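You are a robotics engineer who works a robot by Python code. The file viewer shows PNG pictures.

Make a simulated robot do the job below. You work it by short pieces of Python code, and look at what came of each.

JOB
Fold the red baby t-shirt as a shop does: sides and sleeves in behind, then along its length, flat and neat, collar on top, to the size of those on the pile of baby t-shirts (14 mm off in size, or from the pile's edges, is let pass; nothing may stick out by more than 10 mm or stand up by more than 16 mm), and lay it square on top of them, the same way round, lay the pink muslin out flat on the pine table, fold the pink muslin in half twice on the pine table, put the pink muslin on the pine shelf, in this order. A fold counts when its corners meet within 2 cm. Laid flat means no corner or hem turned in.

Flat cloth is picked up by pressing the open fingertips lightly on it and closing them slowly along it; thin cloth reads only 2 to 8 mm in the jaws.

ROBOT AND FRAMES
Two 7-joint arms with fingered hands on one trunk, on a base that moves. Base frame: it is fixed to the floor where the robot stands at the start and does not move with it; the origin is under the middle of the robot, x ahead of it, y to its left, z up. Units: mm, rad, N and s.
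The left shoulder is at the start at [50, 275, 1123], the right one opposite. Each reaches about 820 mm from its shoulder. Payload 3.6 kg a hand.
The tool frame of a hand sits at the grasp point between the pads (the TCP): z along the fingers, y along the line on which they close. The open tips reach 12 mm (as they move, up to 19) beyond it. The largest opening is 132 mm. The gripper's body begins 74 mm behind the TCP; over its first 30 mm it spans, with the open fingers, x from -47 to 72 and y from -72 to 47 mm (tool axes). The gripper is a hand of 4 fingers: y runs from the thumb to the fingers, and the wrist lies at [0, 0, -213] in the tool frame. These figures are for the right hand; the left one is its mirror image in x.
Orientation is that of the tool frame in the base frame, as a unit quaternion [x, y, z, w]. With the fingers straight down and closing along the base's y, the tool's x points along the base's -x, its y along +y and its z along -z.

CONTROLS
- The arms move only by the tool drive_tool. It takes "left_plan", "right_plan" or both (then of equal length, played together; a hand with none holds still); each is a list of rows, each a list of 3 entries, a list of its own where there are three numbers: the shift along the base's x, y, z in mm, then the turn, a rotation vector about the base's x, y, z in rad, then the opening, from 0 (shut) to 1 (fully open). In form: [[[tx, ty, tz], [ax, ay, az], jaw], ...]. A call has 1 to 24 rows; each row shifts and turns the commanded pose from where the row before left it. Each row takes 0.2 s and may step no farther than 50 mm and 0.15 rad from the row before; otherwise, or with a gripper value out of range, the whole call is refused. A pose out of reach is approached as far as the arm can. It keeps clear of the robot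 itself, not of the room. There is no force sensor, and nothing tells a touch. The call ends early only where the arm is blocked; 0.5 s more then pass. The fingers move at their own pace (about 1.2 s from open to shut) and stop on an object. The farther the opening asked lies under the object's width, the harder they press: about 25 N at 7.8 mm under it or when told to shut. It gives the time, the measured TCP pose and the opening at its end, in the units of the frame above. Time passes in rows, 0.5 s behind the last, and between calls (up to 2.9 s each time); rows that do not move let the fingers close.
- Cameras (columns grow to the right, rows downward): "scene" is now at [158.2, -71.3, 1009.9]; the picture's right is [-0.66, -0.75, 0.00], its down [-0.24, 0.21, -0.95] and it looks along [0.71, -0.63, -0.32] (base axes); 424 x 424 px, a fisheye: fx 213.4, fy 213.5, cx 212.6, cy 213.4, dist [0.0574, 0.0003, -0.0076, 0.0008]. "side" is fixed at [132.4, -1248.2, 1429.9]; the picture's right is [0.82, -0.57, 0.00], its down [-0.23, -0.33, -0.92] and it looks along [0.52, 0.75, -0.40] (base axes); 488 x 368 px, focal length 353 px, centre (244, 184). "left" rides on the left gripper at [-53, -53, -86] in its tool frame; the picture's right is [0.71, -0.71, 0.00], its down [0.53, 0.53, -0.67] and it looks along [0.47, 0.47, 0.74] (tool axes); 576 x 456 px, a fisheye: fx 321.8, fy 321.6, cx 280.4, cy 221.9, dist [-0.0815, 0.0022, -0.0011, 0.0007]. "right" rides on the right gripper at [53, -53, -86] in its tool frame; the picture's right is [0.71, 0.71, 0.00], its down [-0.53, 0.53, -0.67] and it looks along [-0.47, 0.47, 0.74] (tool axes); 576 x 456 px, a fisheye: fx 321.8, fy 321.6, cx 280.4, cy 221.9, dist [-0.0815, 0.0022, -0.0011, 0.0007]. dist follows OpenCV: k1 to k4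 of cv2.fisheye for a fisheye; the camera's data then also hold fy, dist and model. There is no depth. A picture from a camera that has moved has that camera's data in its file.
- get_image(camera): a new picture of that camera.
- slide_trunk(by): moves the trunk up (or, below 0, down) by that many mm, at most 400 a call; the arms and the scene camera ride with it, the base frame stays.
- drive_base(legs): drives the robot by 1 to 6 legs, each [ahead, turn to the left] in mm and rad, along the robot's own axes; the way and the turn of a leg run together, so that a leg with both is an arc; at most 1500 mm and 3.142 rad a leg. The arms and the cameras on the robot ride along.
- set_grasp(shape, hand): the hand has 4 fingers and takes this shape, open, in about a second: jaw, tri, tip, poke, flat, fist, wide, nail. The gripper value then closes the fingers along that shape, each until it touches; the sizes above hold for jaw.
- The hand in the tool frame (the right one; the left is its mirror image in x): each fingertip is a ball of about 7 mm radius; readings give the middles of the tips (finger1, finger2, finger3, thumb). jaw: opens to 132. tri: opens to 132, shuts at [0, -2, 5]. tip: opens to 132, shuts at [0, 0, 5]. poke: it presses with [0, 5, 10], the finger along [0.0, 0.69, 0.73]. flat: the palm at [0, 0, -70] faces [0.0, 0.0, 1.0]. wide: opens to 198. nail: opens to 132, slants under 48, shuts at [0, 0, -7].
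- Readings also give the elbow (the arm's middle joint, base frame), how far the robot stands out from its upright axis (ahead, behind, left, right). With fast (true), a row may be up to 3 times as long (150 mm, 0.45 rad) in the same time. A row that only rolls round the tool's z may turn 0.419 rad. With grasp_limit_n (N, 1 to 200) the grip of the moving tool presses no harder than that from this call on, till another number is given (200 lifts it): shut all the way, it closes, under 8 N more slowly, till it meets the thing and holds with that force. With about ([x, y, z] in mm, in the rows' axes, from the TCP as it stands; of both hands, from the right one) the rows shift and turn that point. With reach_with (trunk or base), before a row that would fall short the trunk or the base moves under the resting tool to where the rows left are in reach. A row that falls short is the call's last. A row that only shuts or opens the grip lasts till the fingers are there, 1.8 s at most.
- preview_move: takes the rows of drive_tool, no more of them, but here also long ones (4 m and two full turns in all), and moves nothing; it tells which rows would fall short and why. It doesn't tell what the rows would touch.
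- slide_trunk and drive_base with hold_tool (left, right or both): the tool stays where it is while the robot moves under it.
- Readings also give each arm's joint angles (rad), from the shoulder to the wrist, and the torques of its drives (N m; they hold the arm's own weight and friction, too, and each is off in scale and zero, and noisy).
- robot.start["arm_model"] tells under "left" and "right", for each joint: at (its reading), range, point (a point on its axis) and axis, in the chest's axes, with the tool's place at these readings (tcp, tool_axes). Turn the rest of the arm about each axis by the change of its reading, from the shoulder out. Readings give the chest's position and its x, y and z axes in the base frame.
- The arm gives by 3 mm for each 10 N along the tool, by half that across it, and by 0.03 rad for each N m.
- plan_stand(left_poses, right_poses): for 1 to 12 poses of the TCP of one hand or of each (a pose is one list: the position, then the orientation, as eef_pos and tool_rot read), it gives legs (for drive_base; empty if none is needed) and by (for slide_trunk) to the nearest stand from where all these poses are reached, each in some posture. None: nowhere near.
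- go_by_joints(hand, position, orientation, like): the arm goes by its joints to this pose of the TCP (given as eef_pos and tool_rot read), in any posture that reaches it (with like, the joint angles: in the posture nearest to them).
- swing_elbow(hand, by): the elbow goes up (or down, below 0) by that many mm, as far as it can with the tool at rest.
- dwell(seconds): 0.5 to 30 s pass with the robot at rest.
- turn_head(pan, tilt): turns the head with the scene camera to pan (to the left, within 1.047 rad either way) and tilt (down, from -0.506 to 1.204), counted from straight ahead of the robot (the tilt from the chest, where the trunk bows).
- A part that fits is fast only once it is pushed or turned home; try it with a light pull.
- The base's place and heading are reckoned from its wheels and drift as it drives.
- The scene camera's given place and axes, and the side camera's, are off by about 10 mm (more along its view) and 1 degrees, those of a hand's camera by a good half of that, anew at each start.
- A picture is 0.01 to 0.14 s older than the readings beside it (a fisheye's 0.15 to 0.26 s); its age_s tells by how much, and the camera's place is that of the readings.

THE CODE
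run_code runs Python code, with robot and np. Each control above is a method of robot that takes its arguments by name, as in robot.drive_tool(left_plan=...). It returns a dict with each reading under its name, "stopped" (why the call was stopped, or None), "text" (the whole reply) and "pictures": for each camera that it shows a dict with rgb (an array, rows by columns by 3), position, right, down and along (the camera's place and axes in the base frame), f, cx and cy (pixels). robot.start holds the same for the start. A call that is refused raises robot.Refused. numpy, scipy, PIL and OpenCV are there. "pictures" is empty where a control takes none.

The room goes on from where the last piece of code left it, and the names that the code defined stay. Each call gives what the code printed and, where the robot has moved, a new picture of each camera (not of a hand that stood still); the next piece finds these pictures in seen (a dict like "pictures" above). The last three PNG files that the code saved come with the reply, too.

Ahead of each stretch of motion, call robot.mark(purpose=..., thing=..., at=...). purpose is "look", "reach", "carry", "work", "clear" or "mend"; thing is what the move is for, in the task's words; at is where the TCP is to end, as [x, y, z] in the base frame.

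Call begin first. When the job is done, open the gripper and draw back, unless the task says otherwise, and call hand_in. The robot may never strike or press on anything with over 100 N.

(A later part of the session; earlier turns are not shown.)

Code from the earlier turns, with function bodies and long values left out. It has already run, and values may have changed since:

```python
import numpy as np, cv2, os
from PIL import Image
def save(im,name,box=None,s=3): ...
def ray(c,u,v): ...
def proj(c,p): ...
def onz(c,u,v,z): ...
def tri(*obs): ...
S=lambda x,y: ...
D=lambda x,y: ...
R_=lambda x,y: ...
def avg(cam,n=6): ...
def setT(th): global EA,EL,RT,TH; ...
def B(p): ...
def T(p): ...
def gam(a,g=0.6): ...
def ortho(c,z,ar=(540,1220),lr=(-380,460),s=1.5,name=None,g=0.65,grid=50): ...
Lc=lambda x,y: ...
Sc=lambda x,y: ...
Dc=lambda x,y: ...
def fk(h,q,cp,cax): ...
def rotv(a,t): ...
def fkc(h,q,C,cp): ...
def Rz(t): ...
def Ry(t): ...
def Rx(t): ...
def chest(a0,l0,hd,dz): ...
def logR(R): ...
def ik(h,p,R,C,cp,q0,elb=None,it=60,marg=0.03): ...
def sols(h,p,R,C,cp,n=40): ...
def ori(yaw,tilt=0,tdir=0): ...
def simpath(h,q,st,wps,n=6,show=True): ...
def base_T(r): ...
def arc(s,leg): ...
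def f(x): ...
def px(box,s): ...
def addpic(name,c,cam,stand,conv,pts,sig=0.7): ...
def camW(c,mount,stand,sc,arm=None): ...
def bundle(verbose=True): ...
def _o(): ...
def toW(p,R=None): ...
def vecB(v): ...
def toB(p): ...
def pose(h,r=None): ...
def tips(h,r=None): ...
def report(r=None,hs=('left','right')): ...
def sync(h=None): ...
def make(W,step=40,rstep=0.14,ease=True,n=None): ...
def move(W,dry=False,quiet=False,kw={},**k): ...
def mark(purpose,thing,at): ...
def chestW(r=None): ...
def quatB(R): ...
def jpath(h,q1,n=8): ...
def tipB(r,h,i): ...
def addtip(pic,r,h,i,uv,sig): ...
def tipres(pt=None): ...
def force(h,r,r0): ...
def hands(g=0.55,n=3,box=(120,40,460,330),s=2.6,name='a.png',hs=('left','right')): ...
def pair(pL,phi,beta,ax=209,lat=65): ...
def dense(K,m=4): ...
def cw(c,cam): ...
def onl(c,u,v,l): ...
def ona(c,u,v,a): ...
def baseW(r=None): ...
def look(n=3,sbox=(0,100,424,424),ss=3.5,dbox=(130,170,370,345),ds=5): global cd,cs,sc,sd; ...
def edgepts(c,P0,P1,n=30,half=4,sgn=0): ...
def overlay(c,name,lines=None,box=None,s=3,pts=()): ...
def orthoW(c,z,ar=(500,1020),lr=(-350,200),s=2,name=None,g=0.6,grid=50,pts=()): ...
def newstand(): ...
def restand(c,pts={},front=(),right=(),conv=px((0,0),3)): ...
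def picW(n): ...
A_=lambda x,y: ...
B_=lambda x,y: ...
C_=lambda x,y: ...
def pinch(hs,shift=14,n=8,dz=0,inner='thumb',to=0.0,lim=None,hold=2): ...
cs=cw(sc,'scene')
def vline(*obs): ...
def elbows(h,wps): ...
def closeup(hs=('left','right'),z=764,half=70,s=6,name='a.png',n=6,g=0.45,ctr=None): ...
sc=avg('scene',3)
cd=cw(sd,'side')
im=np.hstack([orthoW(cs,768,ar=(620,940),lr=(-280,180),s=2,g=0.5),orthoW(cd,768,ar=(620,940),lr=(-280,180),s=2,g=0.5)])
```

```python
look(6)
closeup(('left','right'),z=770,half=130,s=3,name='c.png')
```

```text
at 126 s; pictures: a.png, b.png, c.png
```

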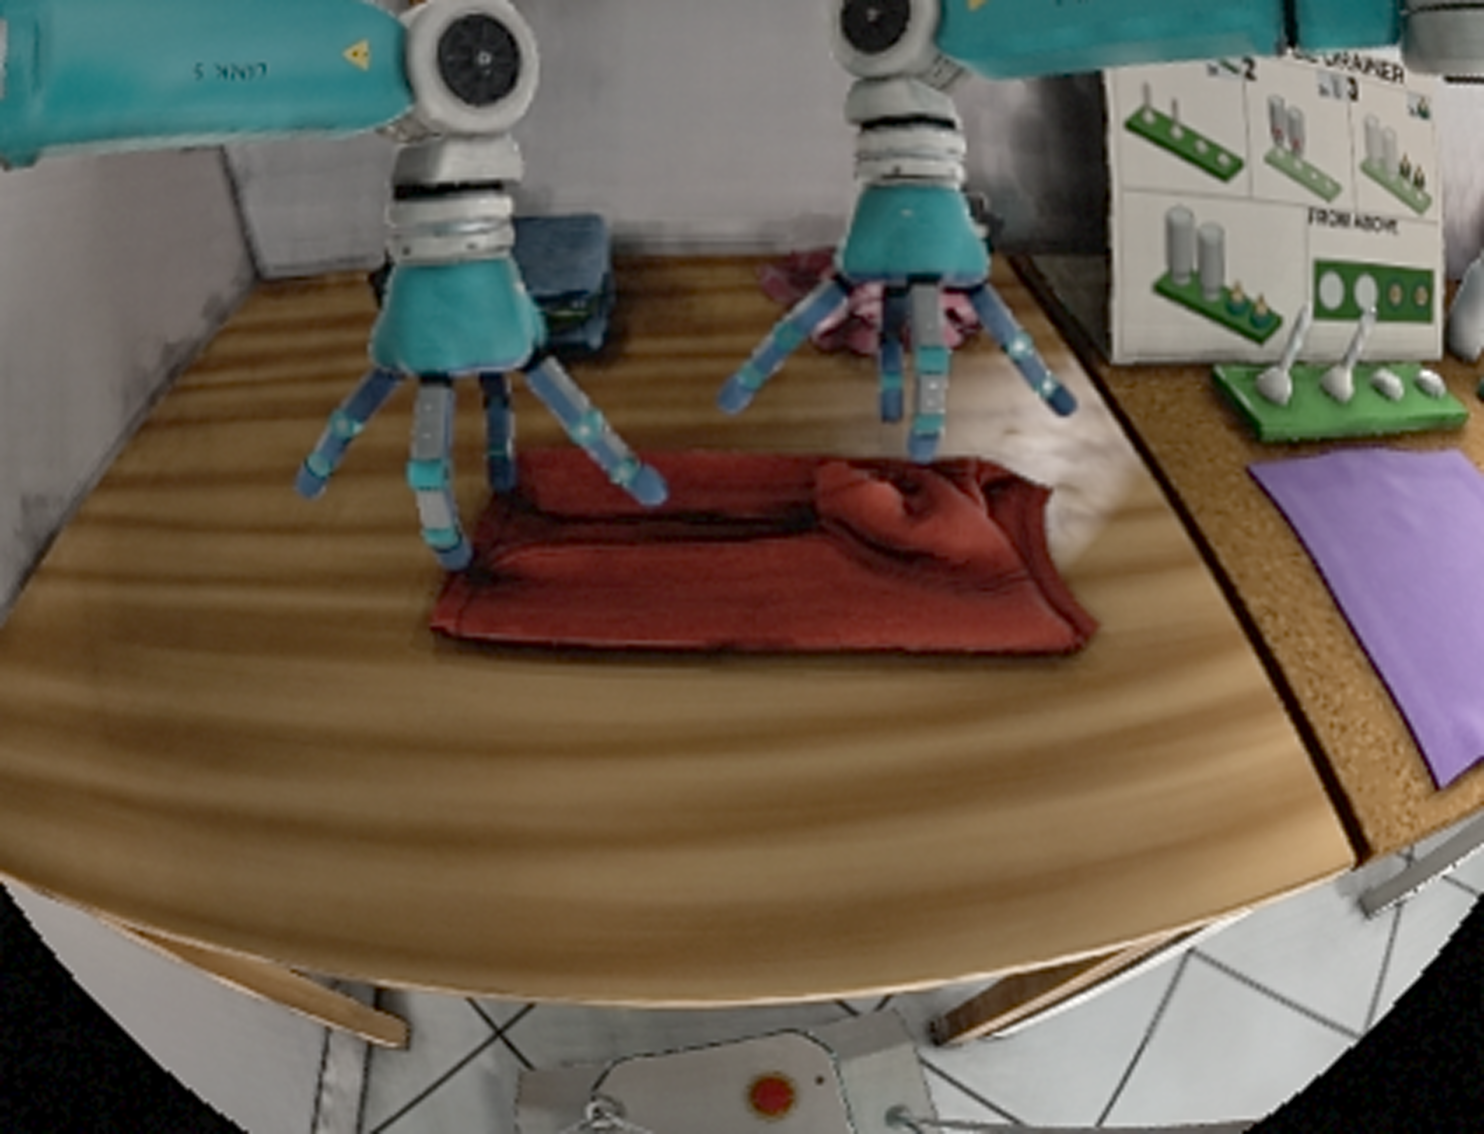

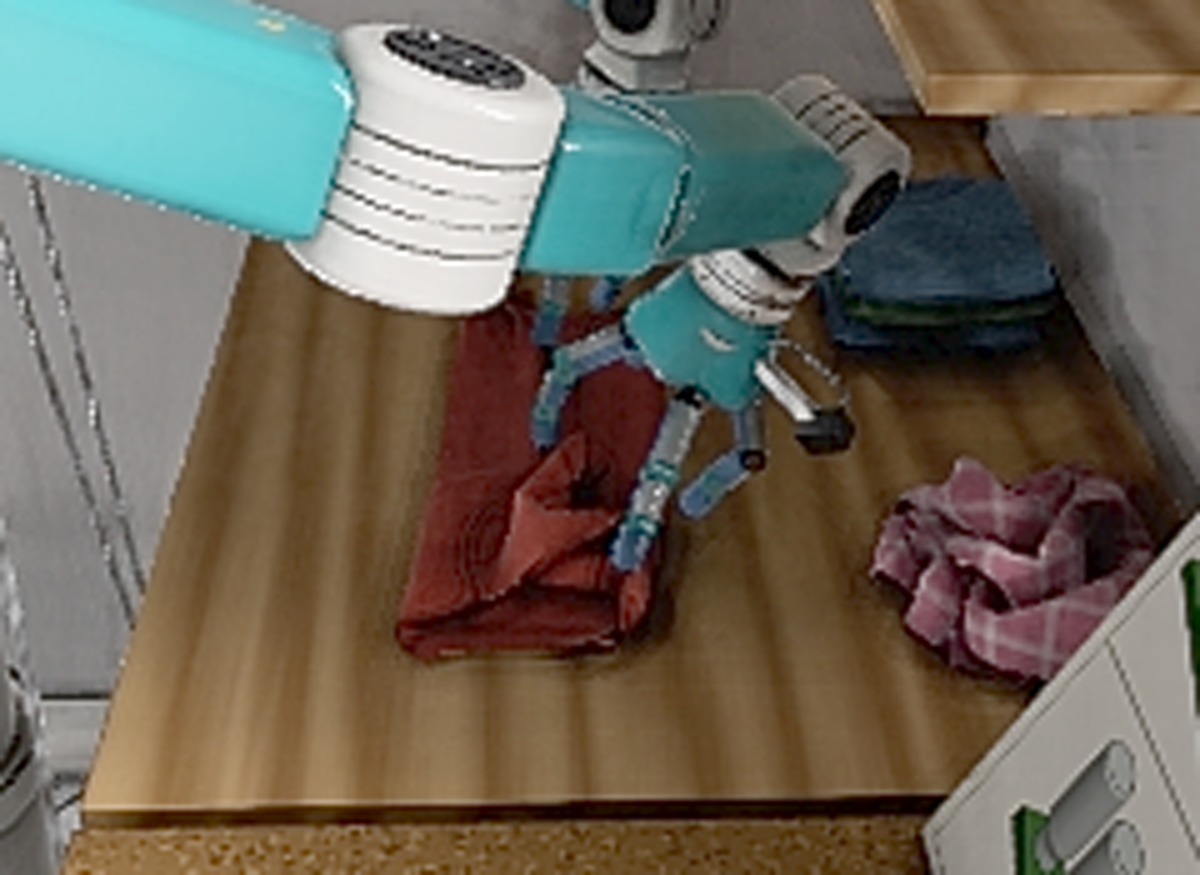

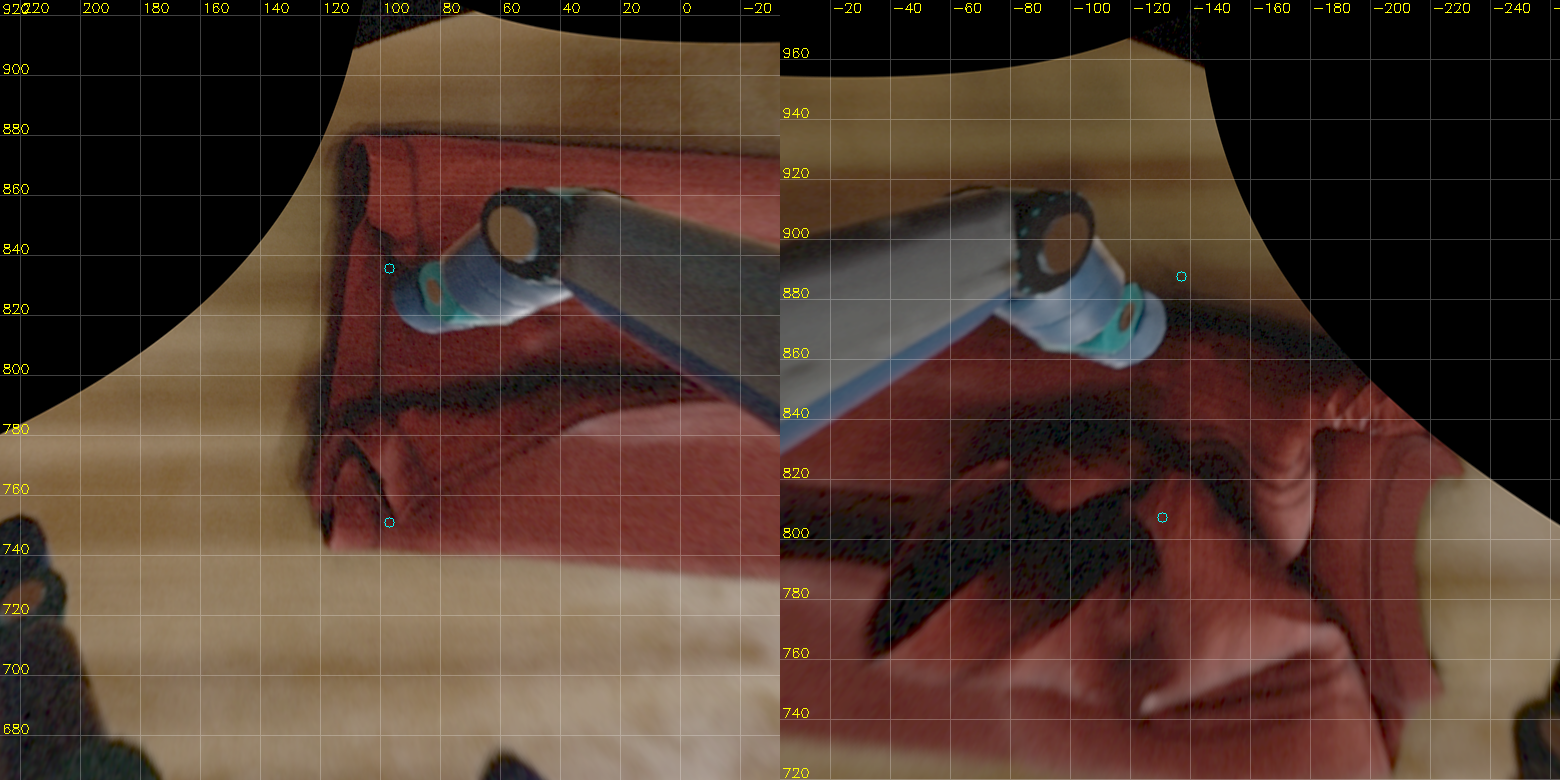

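```python
orthoW(cs,766,ar=(660,920),lr=(-290,170),s=3.3,name='a.png',grid=20,g=0.55)
save(gam(sc['rgb'],0.55),'b.png',(110,205,330,300),7)
hands(g=0.5,n=4,box=(0,0,576,456),s=1.5,name='c.png')
```

```text
at 126 s; pictures: a.png, b.png, c.png
```

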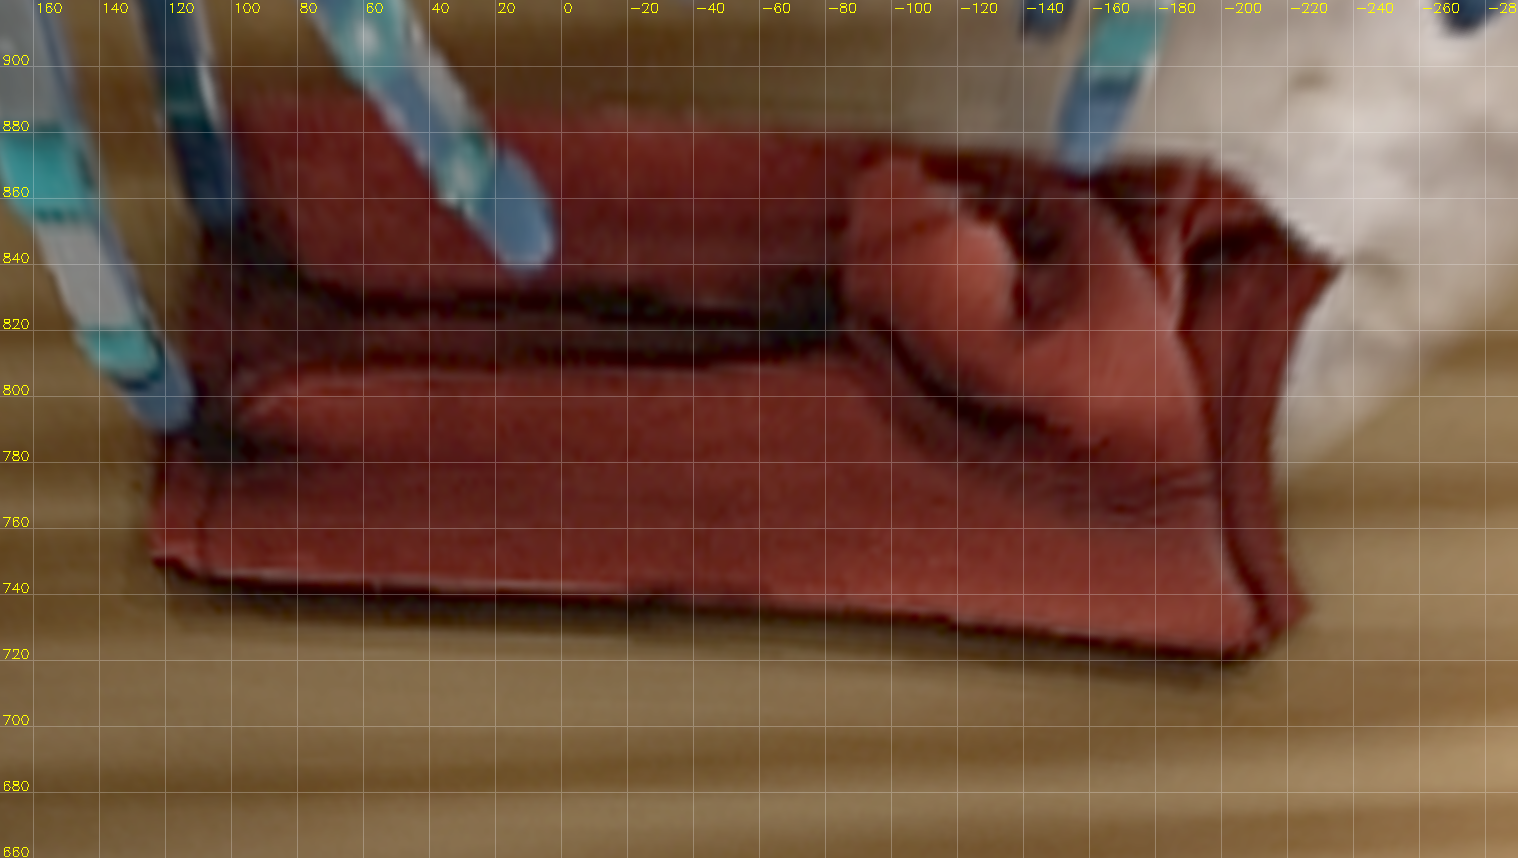

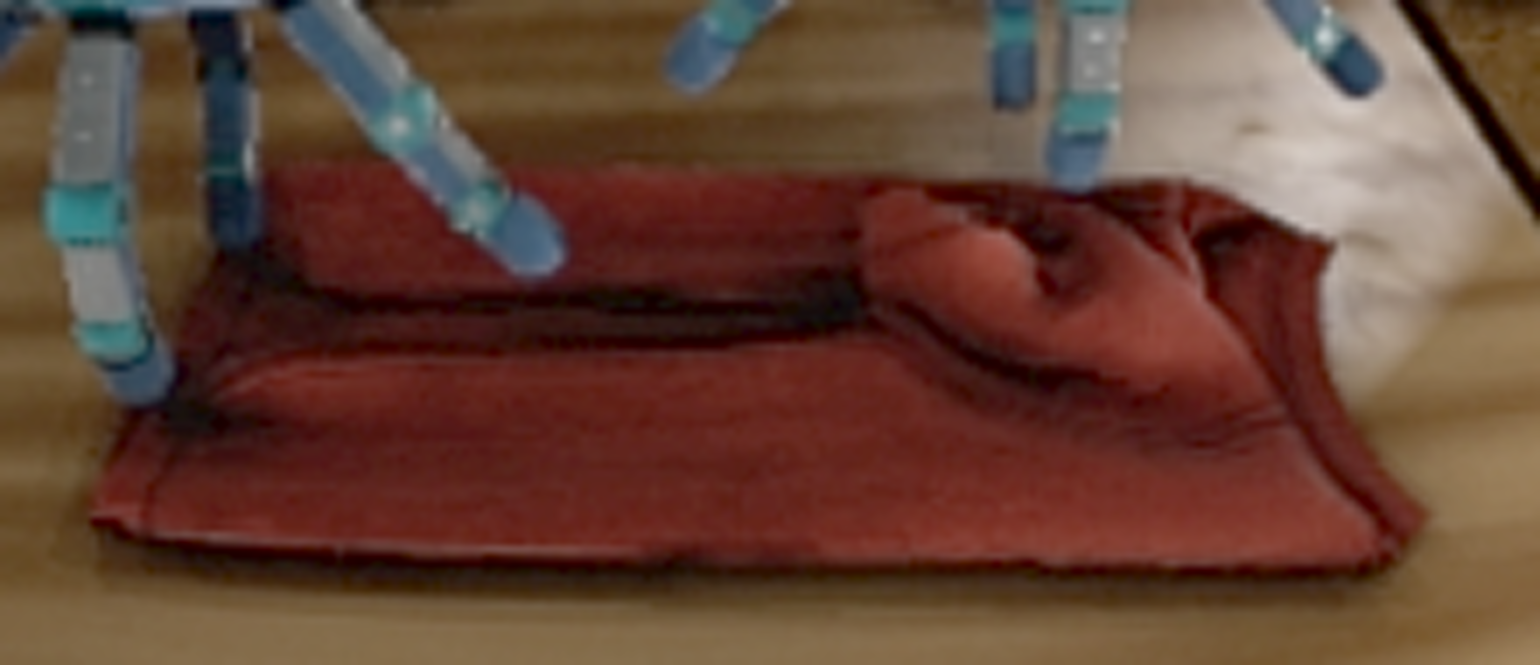

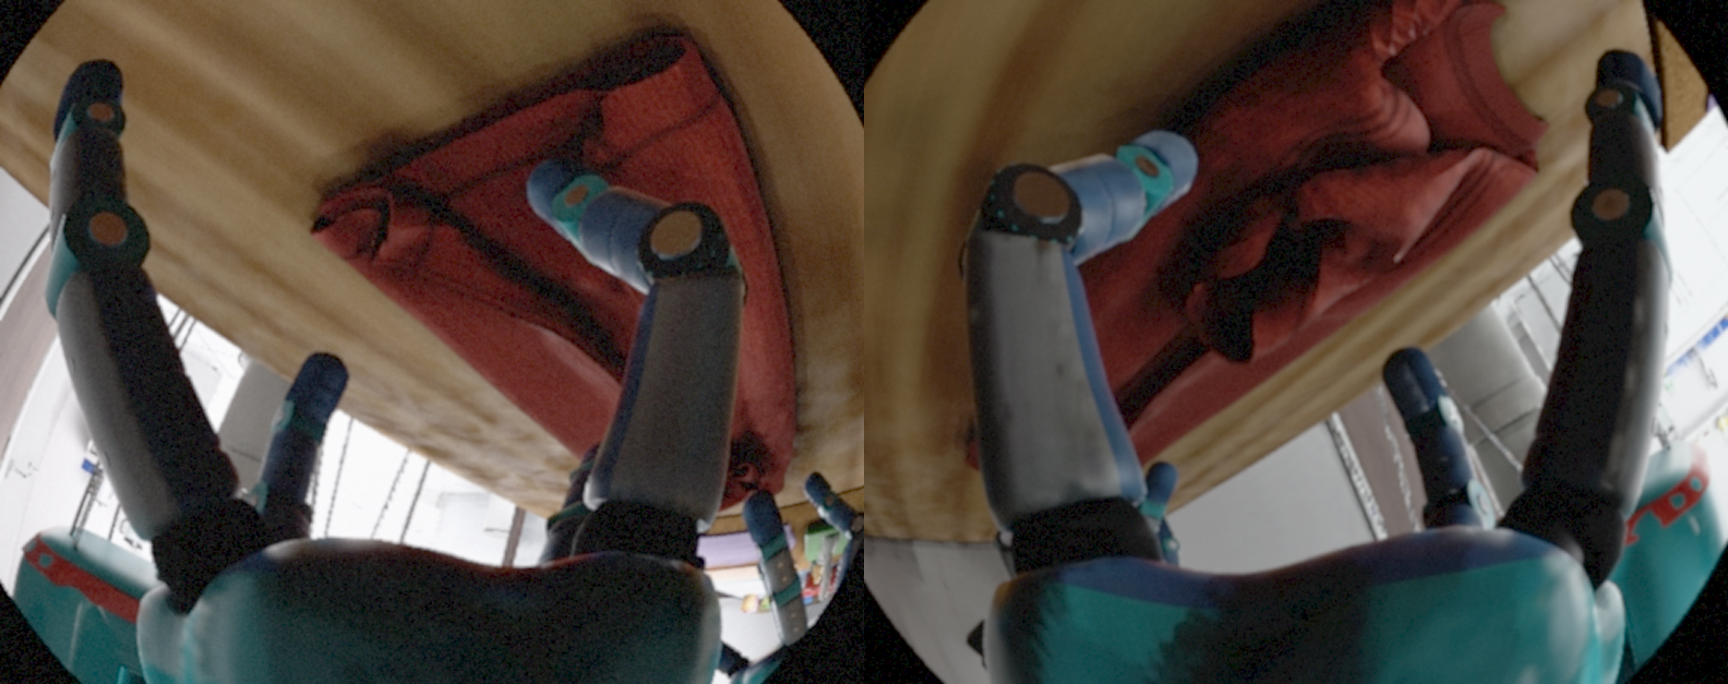

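```python
cR=avg('right',16); cL=avg('left',12); wR=cw(cR,'right'); wL=cw(cL,'left')
save(gam(cR['rgb'],0.42),'a.png',(150,0,480,300),4)
sd=avg('side',8); cd=cw(sd,'side'); save(gam(sd['rgb'],0.6),'b.png',(195,220,285,310),12)
sc=avg('scene',16); cs=cw(sc,'scene'); save(gam(sc['rgb'],0.5),'c.png',(215,215,325,295),12)
print(wR['position'],wL['position'],cs['position'],cd['position'])
```

```text
[ 933.64 -180.85  878.66] [877.33 149.14 873.41] [ 530.84  -26.83 1078.75] [ 794.18 -943.31 1416.23]
at 126 s; pictures: a.png, b.png, c.png
```

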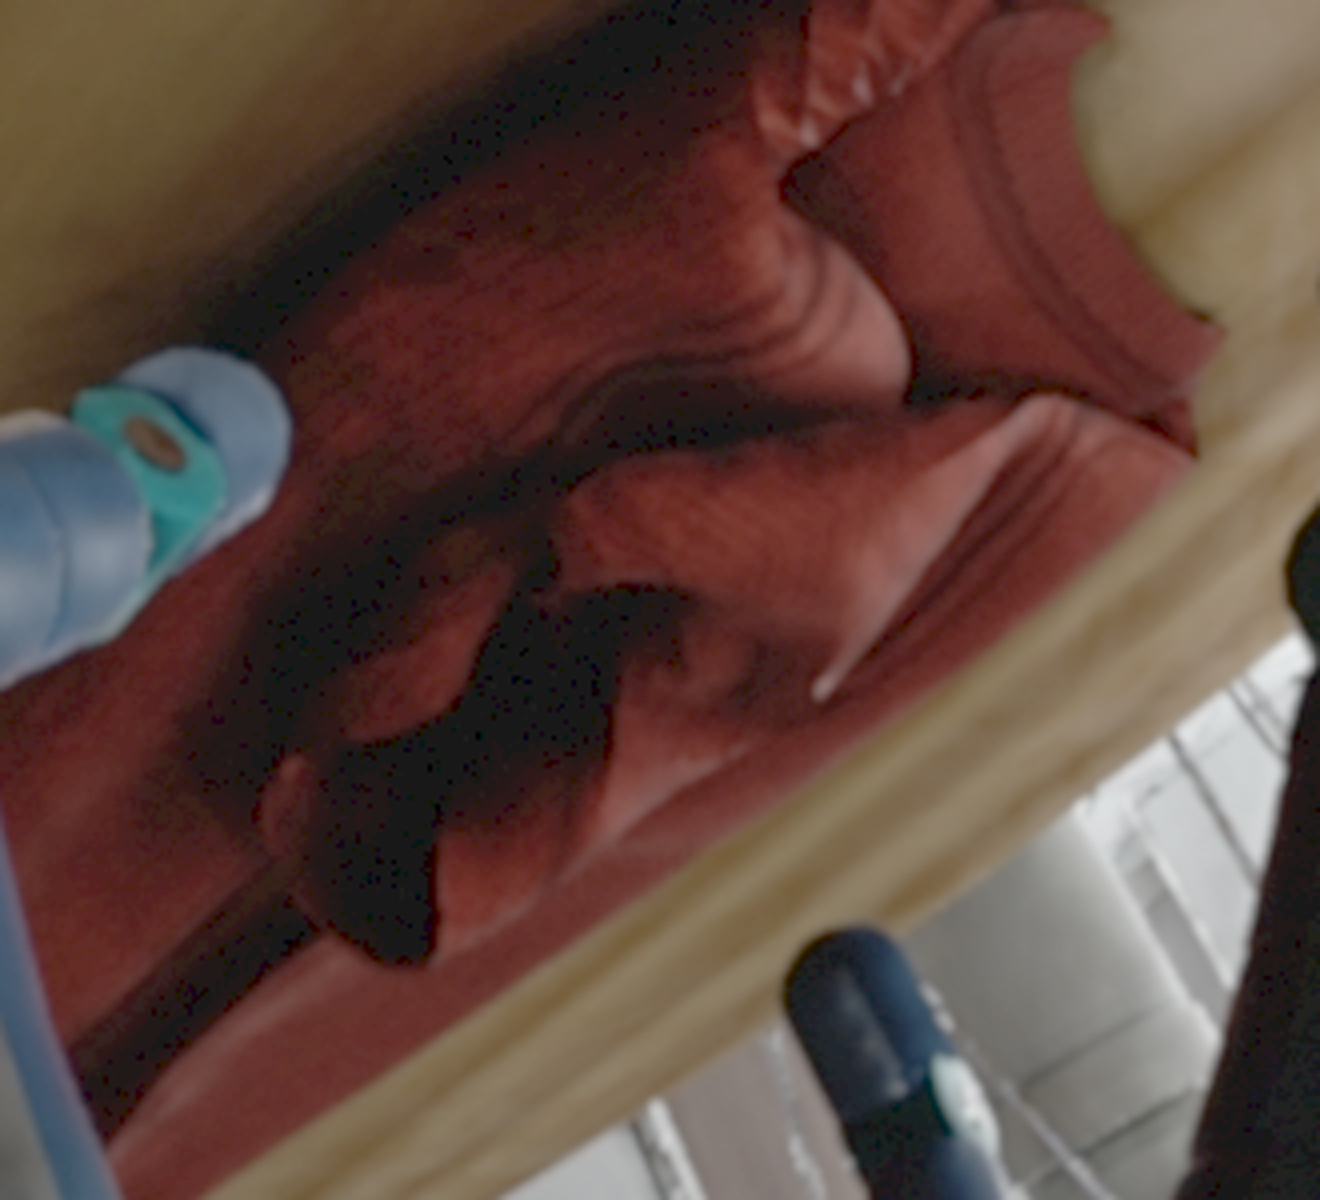

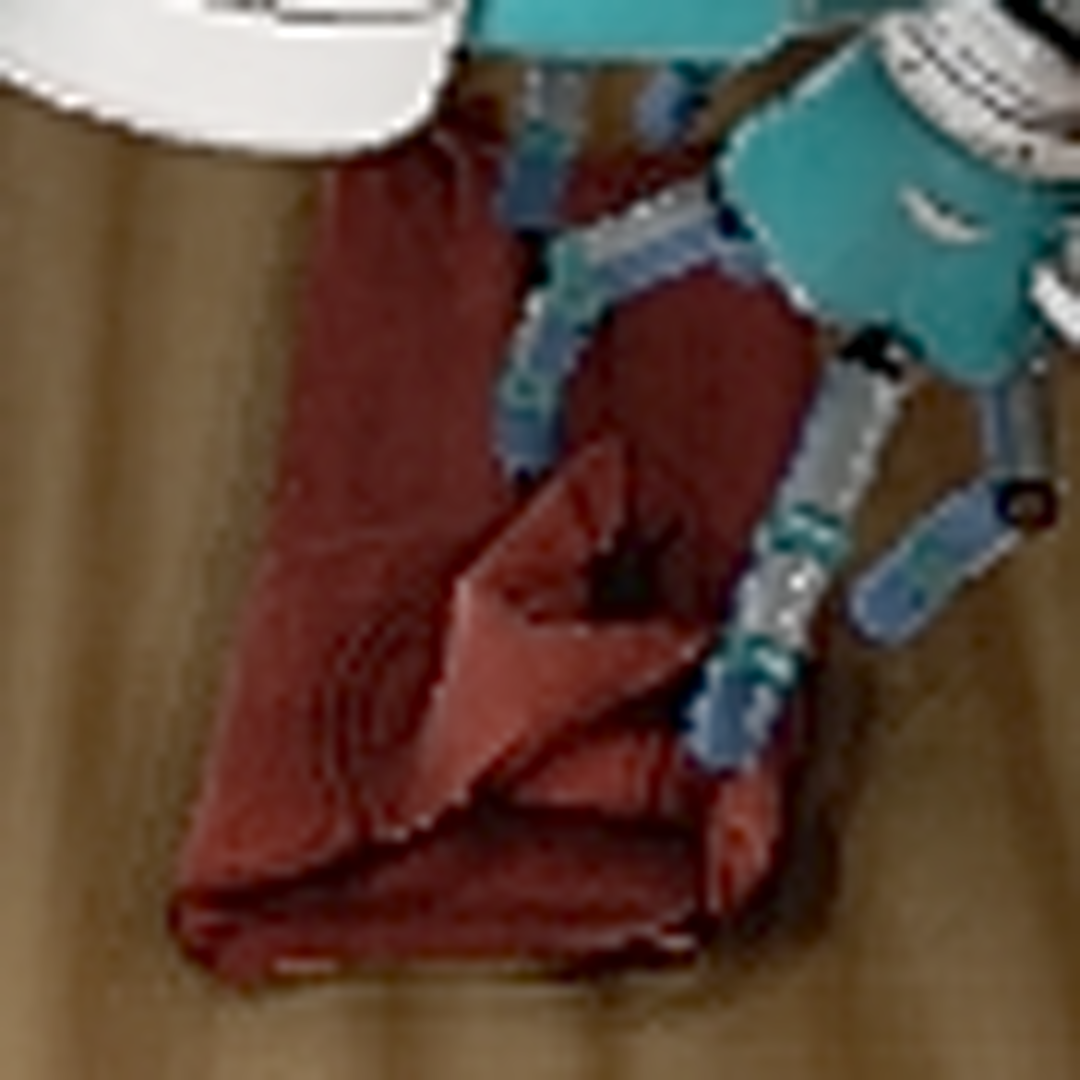

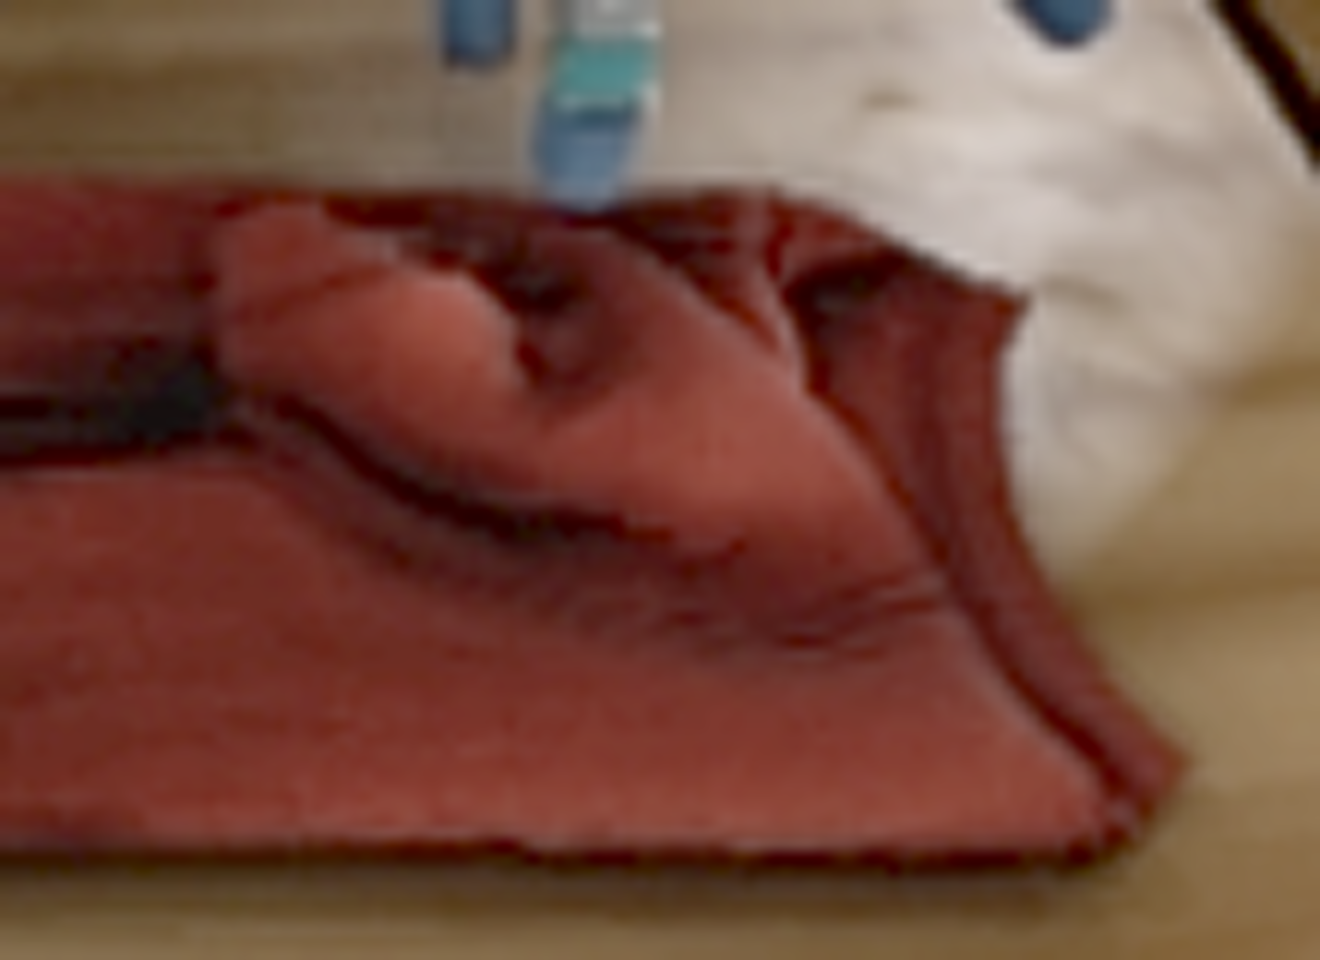

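```python
pa=px((150,0),4); pb=px((195,220),12); pc=px((215,215),12)
F={'peak cuff':[(wR,*pa(420,962)),(cd,*pb(612,435)),(cs,*pc(290,200))],
'ridge':[(wR,*pa(820,695)),(cd,*pb(462,585)),(cs,*pc(560,480))],
'shoulder seam':[(wR,*pa(1050,400)),(cd,*pb(395,835)),(cs,*pc(935,580))],
'cuff top corner':[(wR,*pa(560,500)),(cd,*pb(705,630)),(cs,*pc(570,220))],
'near shoulder fold':[(wR,*pa(1195,455)),(cd,*pb(175,905)),(cs,*pc(1115,825))],
'near neck':[(wR,*pa(1225,330)),(cd,*pb(235,985)),(cs,*pc(1187,770))],
'far neck':[(wR,*pa(1108,22)),(cd,*pb(680,960)),(cs,*pc(1030,297))],
'far notch':[(wR,*pa(790,175)),(cd,*pb(712,815)),(cs,*pc(785,300))],
}
for k,v in F.items(): p,e=tri(*v); print(k,p.round(),e)
for z in (775,):
    i1=orthoW(wR,z,ar=(690,890),lr=(-250,-30),s=3.5,grid=20,g=0.45); i2=orthoW(cs,z,ar=(690,890),lr=(-250,-30),s=3.5,grid=20,g=0.5)
    Image.fromarray(np.hstack([i1,i2])).save('a.png')
    i1=orthoW(wL,z-5,ar=(700,900),lr=(-80,140),s=3.5,grid=20,g=0.45); i2=orthoW(cs,z-5,ar=(700,900),lr=(-80,140),s=3.5,grid=20,g=0.5)
    Image.fromarray(np.hstack([i1,i2])).save('b.png')
```

```text
peak cuff [820. -89. 811.] [4.3, 4.5, 3.3]
ridge [ 780. -131.  793.] [5.1, 4.1, 2.2]
shoulder seam [ 768. -190.  774.] [2.9, 2.9, 2.0]
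cuff top corner [ 839. -142.  790.] [3.4, 3.2, 2.2]
near shoulder fold [ 720. -207.  770.] [1.9, 3.0, 2.4]
near neck [ 734. -227.  764.] [2.9, 3.2, 1.3]
far neck [ 828. -229.  775.] [1.0, 1.2, 1.3]
far notch [ 837. -184.  773.] [1.5, 1.7, 1.8]
at 126 s; pictures: a.png, b.png
```

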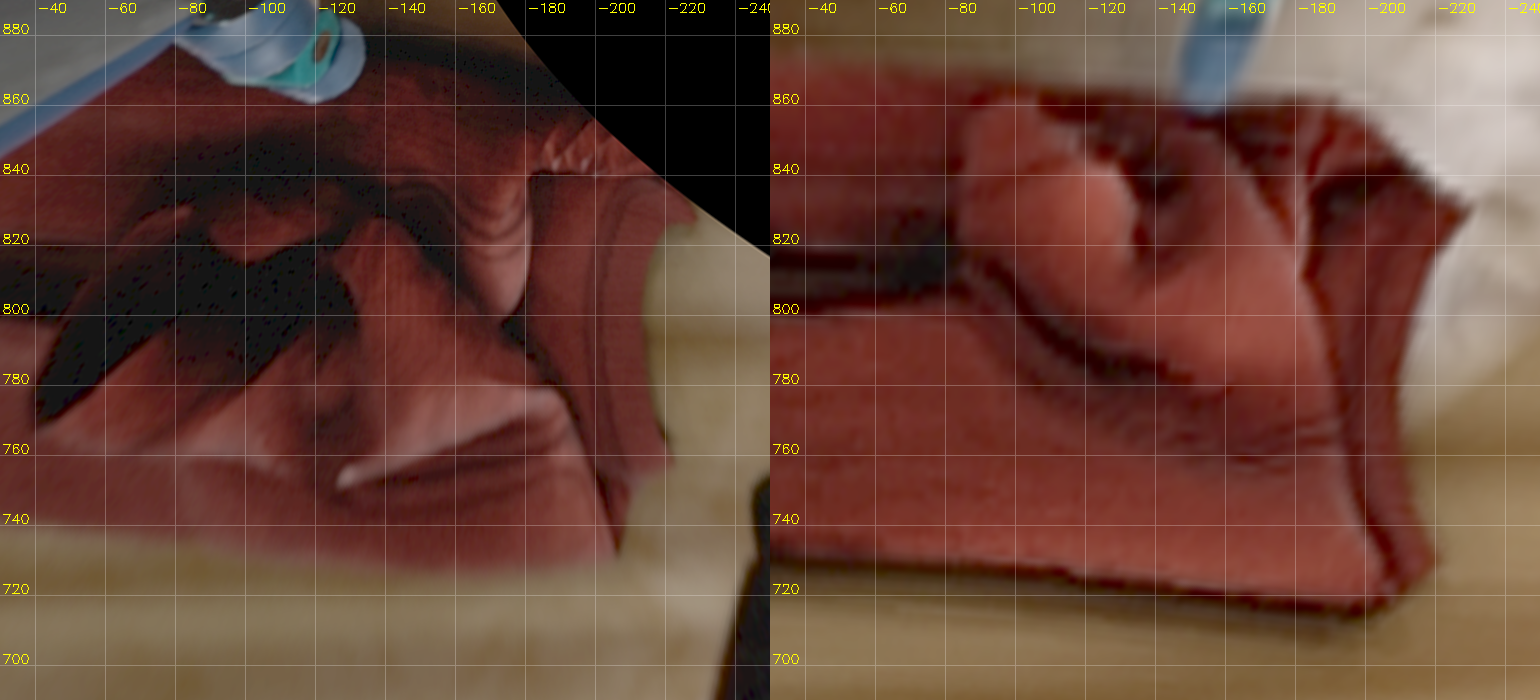

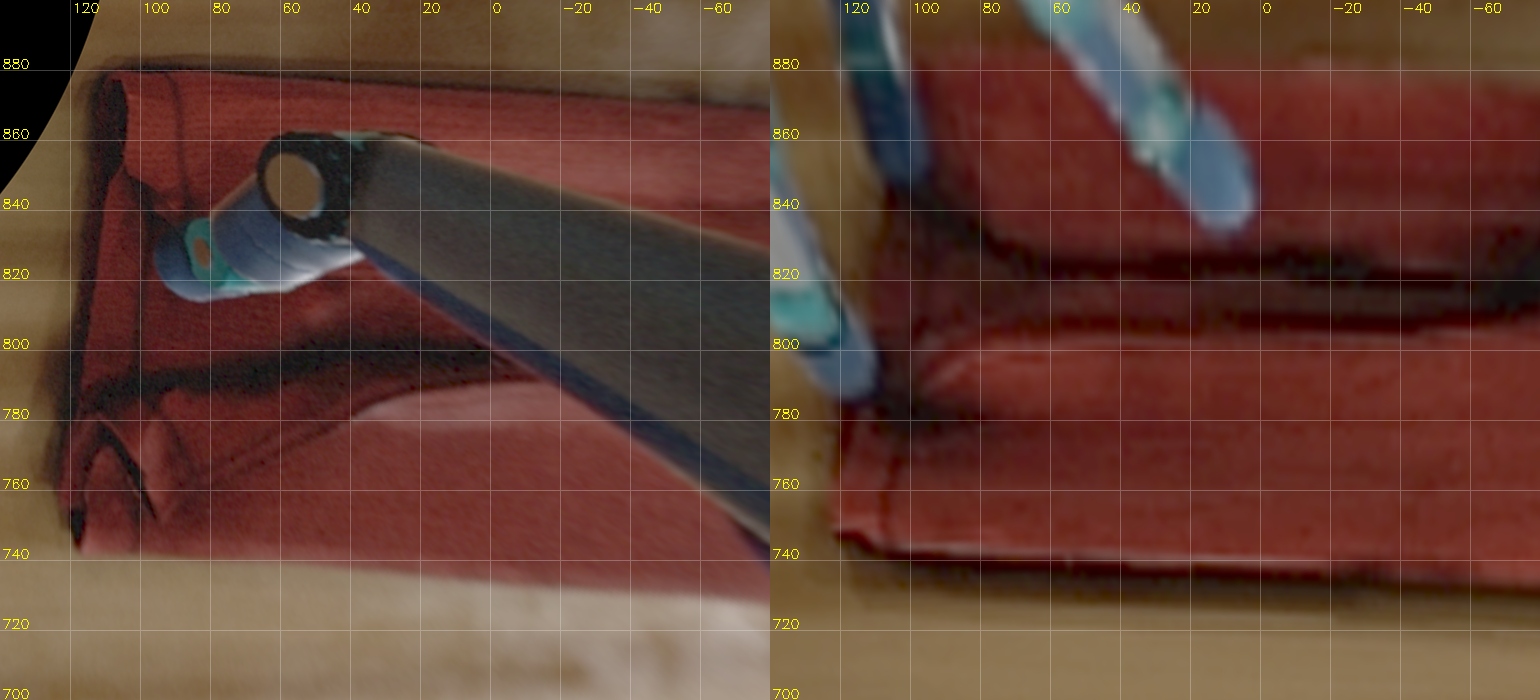

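```python
mark('reach','red baby t-shirt',(795,-169,776))
r0=move({'left':[((806,68,802),ori(87,4,180),0.55),((810,60,786),ori(86),0.53)],
         'right':[((812,-164,816),ori(89,5,180),0.58),((795,-169,788),ori(90),0.576)]},quiet=True)
r=move({'left':[((810,60,773.5),None,None)],'right':[((795,-169,775.5),None,None)]},n=3)
print(force('left',r,r0).round(1),force('right',r,r0).round(1))
closeup(half=90,s=4.3,z=768)
```

```text
t 128.2 stopped None
left tcp [808.6  59.2 774.8] z [ 0.  0. -1.] y [-1.    0.07 -0.  ] w 69.6 elb [ 656.  284. 1089.] q [ 1.24  0.27 -1.5   1.23 -1.84  1.25  1.01]
    tips [[-0.2, 42.4, 5.1], [0.2, -41.4, 4.8]] tq [12.36  2.    3.94  0.34 -0.04 -0.03  0.05]
right tcp [ 792.7 -170.   777. ] z [ 0.  0. -1.] y [-1.  0. -0.] w 75.9 elb [ 734. -426. 1115.] q [ 1.12  0.83 -1.56  1.8  -1.94  1.16  1.45]
    tips [[0.5, 45.2, 5.2], [0.4, -45.1, 4.8]] tq [10.34  3.78  4.9   0.67 -0.01 -0.06  0.02]
[0.1 0.5 2.2] [ 0.9 -0.8  3.6]
at 128 s; pictures: scene, right, left, side, a.png
```

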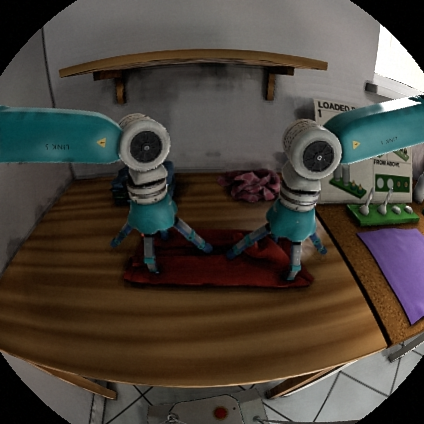

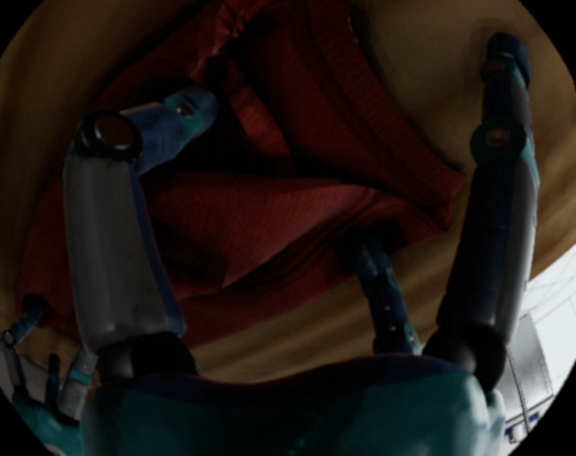

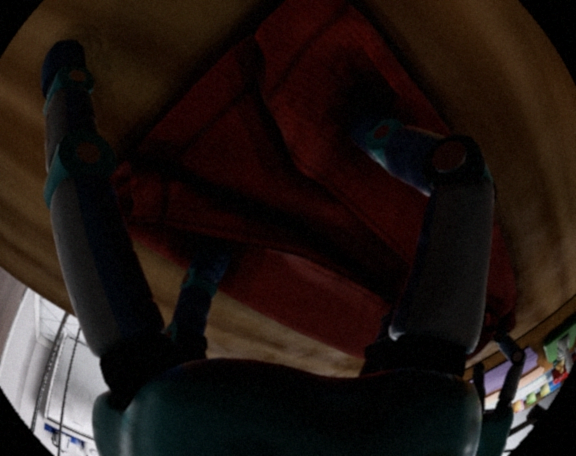

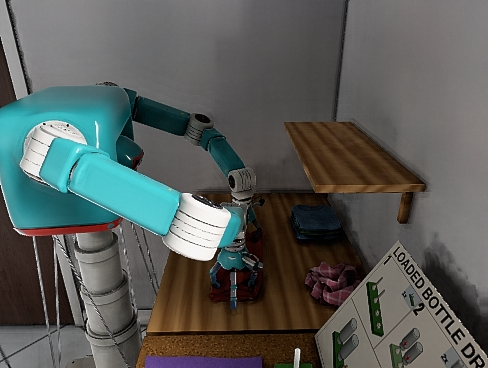

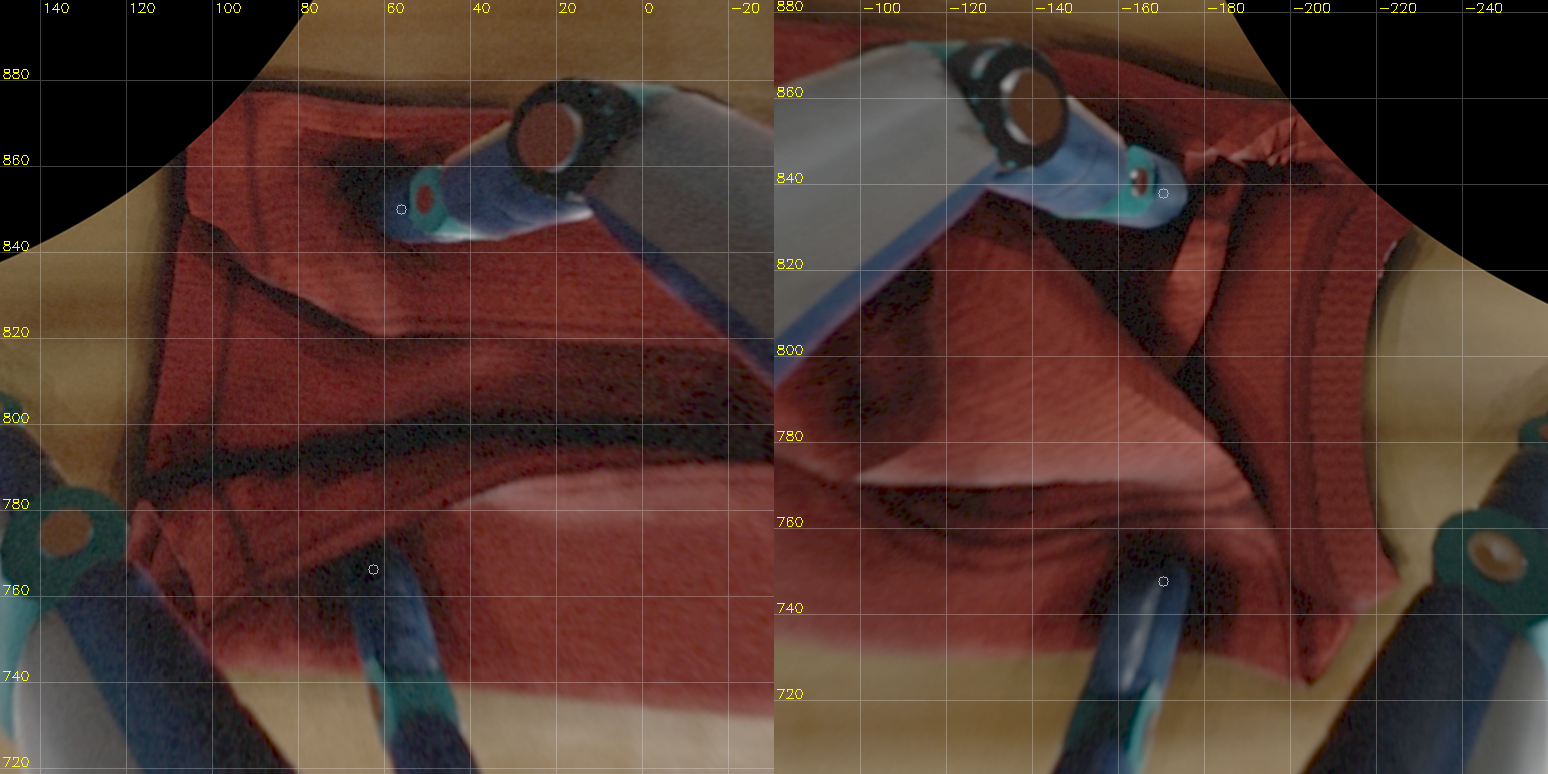

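```python
mark('work','red baby t-shirt',(784,-169,775))
r=move({'left':[((800,60.7,772.5),None,0.53+20/132)],'right':[((784,-169,775),None,0.576+22/132)]},n=5,ease=False)
print(force('left',r,r0).round(1),force('right',r,r0).round(1))
closeup(half=90,s=4.3,z=768,ctr={'left':np.array([800,60]),'right':np.array([790,-160])})
sc=avg('scene',6); cs=cw(sc,'scene'); orthoW(cs,766,ar=(660,920),lr=(-290,170),s=3.3,name='b.png',grid=20,g=0.55)
```

```text
t 129.7 stopped None
left tcp [798.5  60.  774.4] z [ 0.  0. -1.] y [-1.    0.07 -0.  ] w 95.4 elb [ 655.  291. 1089.] q [ 1.23  0.29 -1.51  1.29 -1.85  1.25  1.05]
    tips [[-0.2, 54.6, 5.2], [0.0, -54.0, 5.5]] tq [11.62  2.11  3.6   0.3   0.02  0.09  0.03]
right tcp [ 781.8 -169.9  776.2] z [ 0.  0. -1.] y [-1. -0. -0.] w 105.0 elb [ 734. -427. 1117.] q [ 1.12  0.83 -1.58  1.85 -1.96  1.15  1.5 ]
    tips [[0.0, 61.5, 5.2], [-0.3, -59.2, 5.7]] tq [10.36  4.32  5.02  0.74  0.02  0.13  0.02]
[0.6 0.2 3.4] [1.3 0.3 2.2]
at 132 s; pictures: scene, right, left, side, a.png, b.png
```

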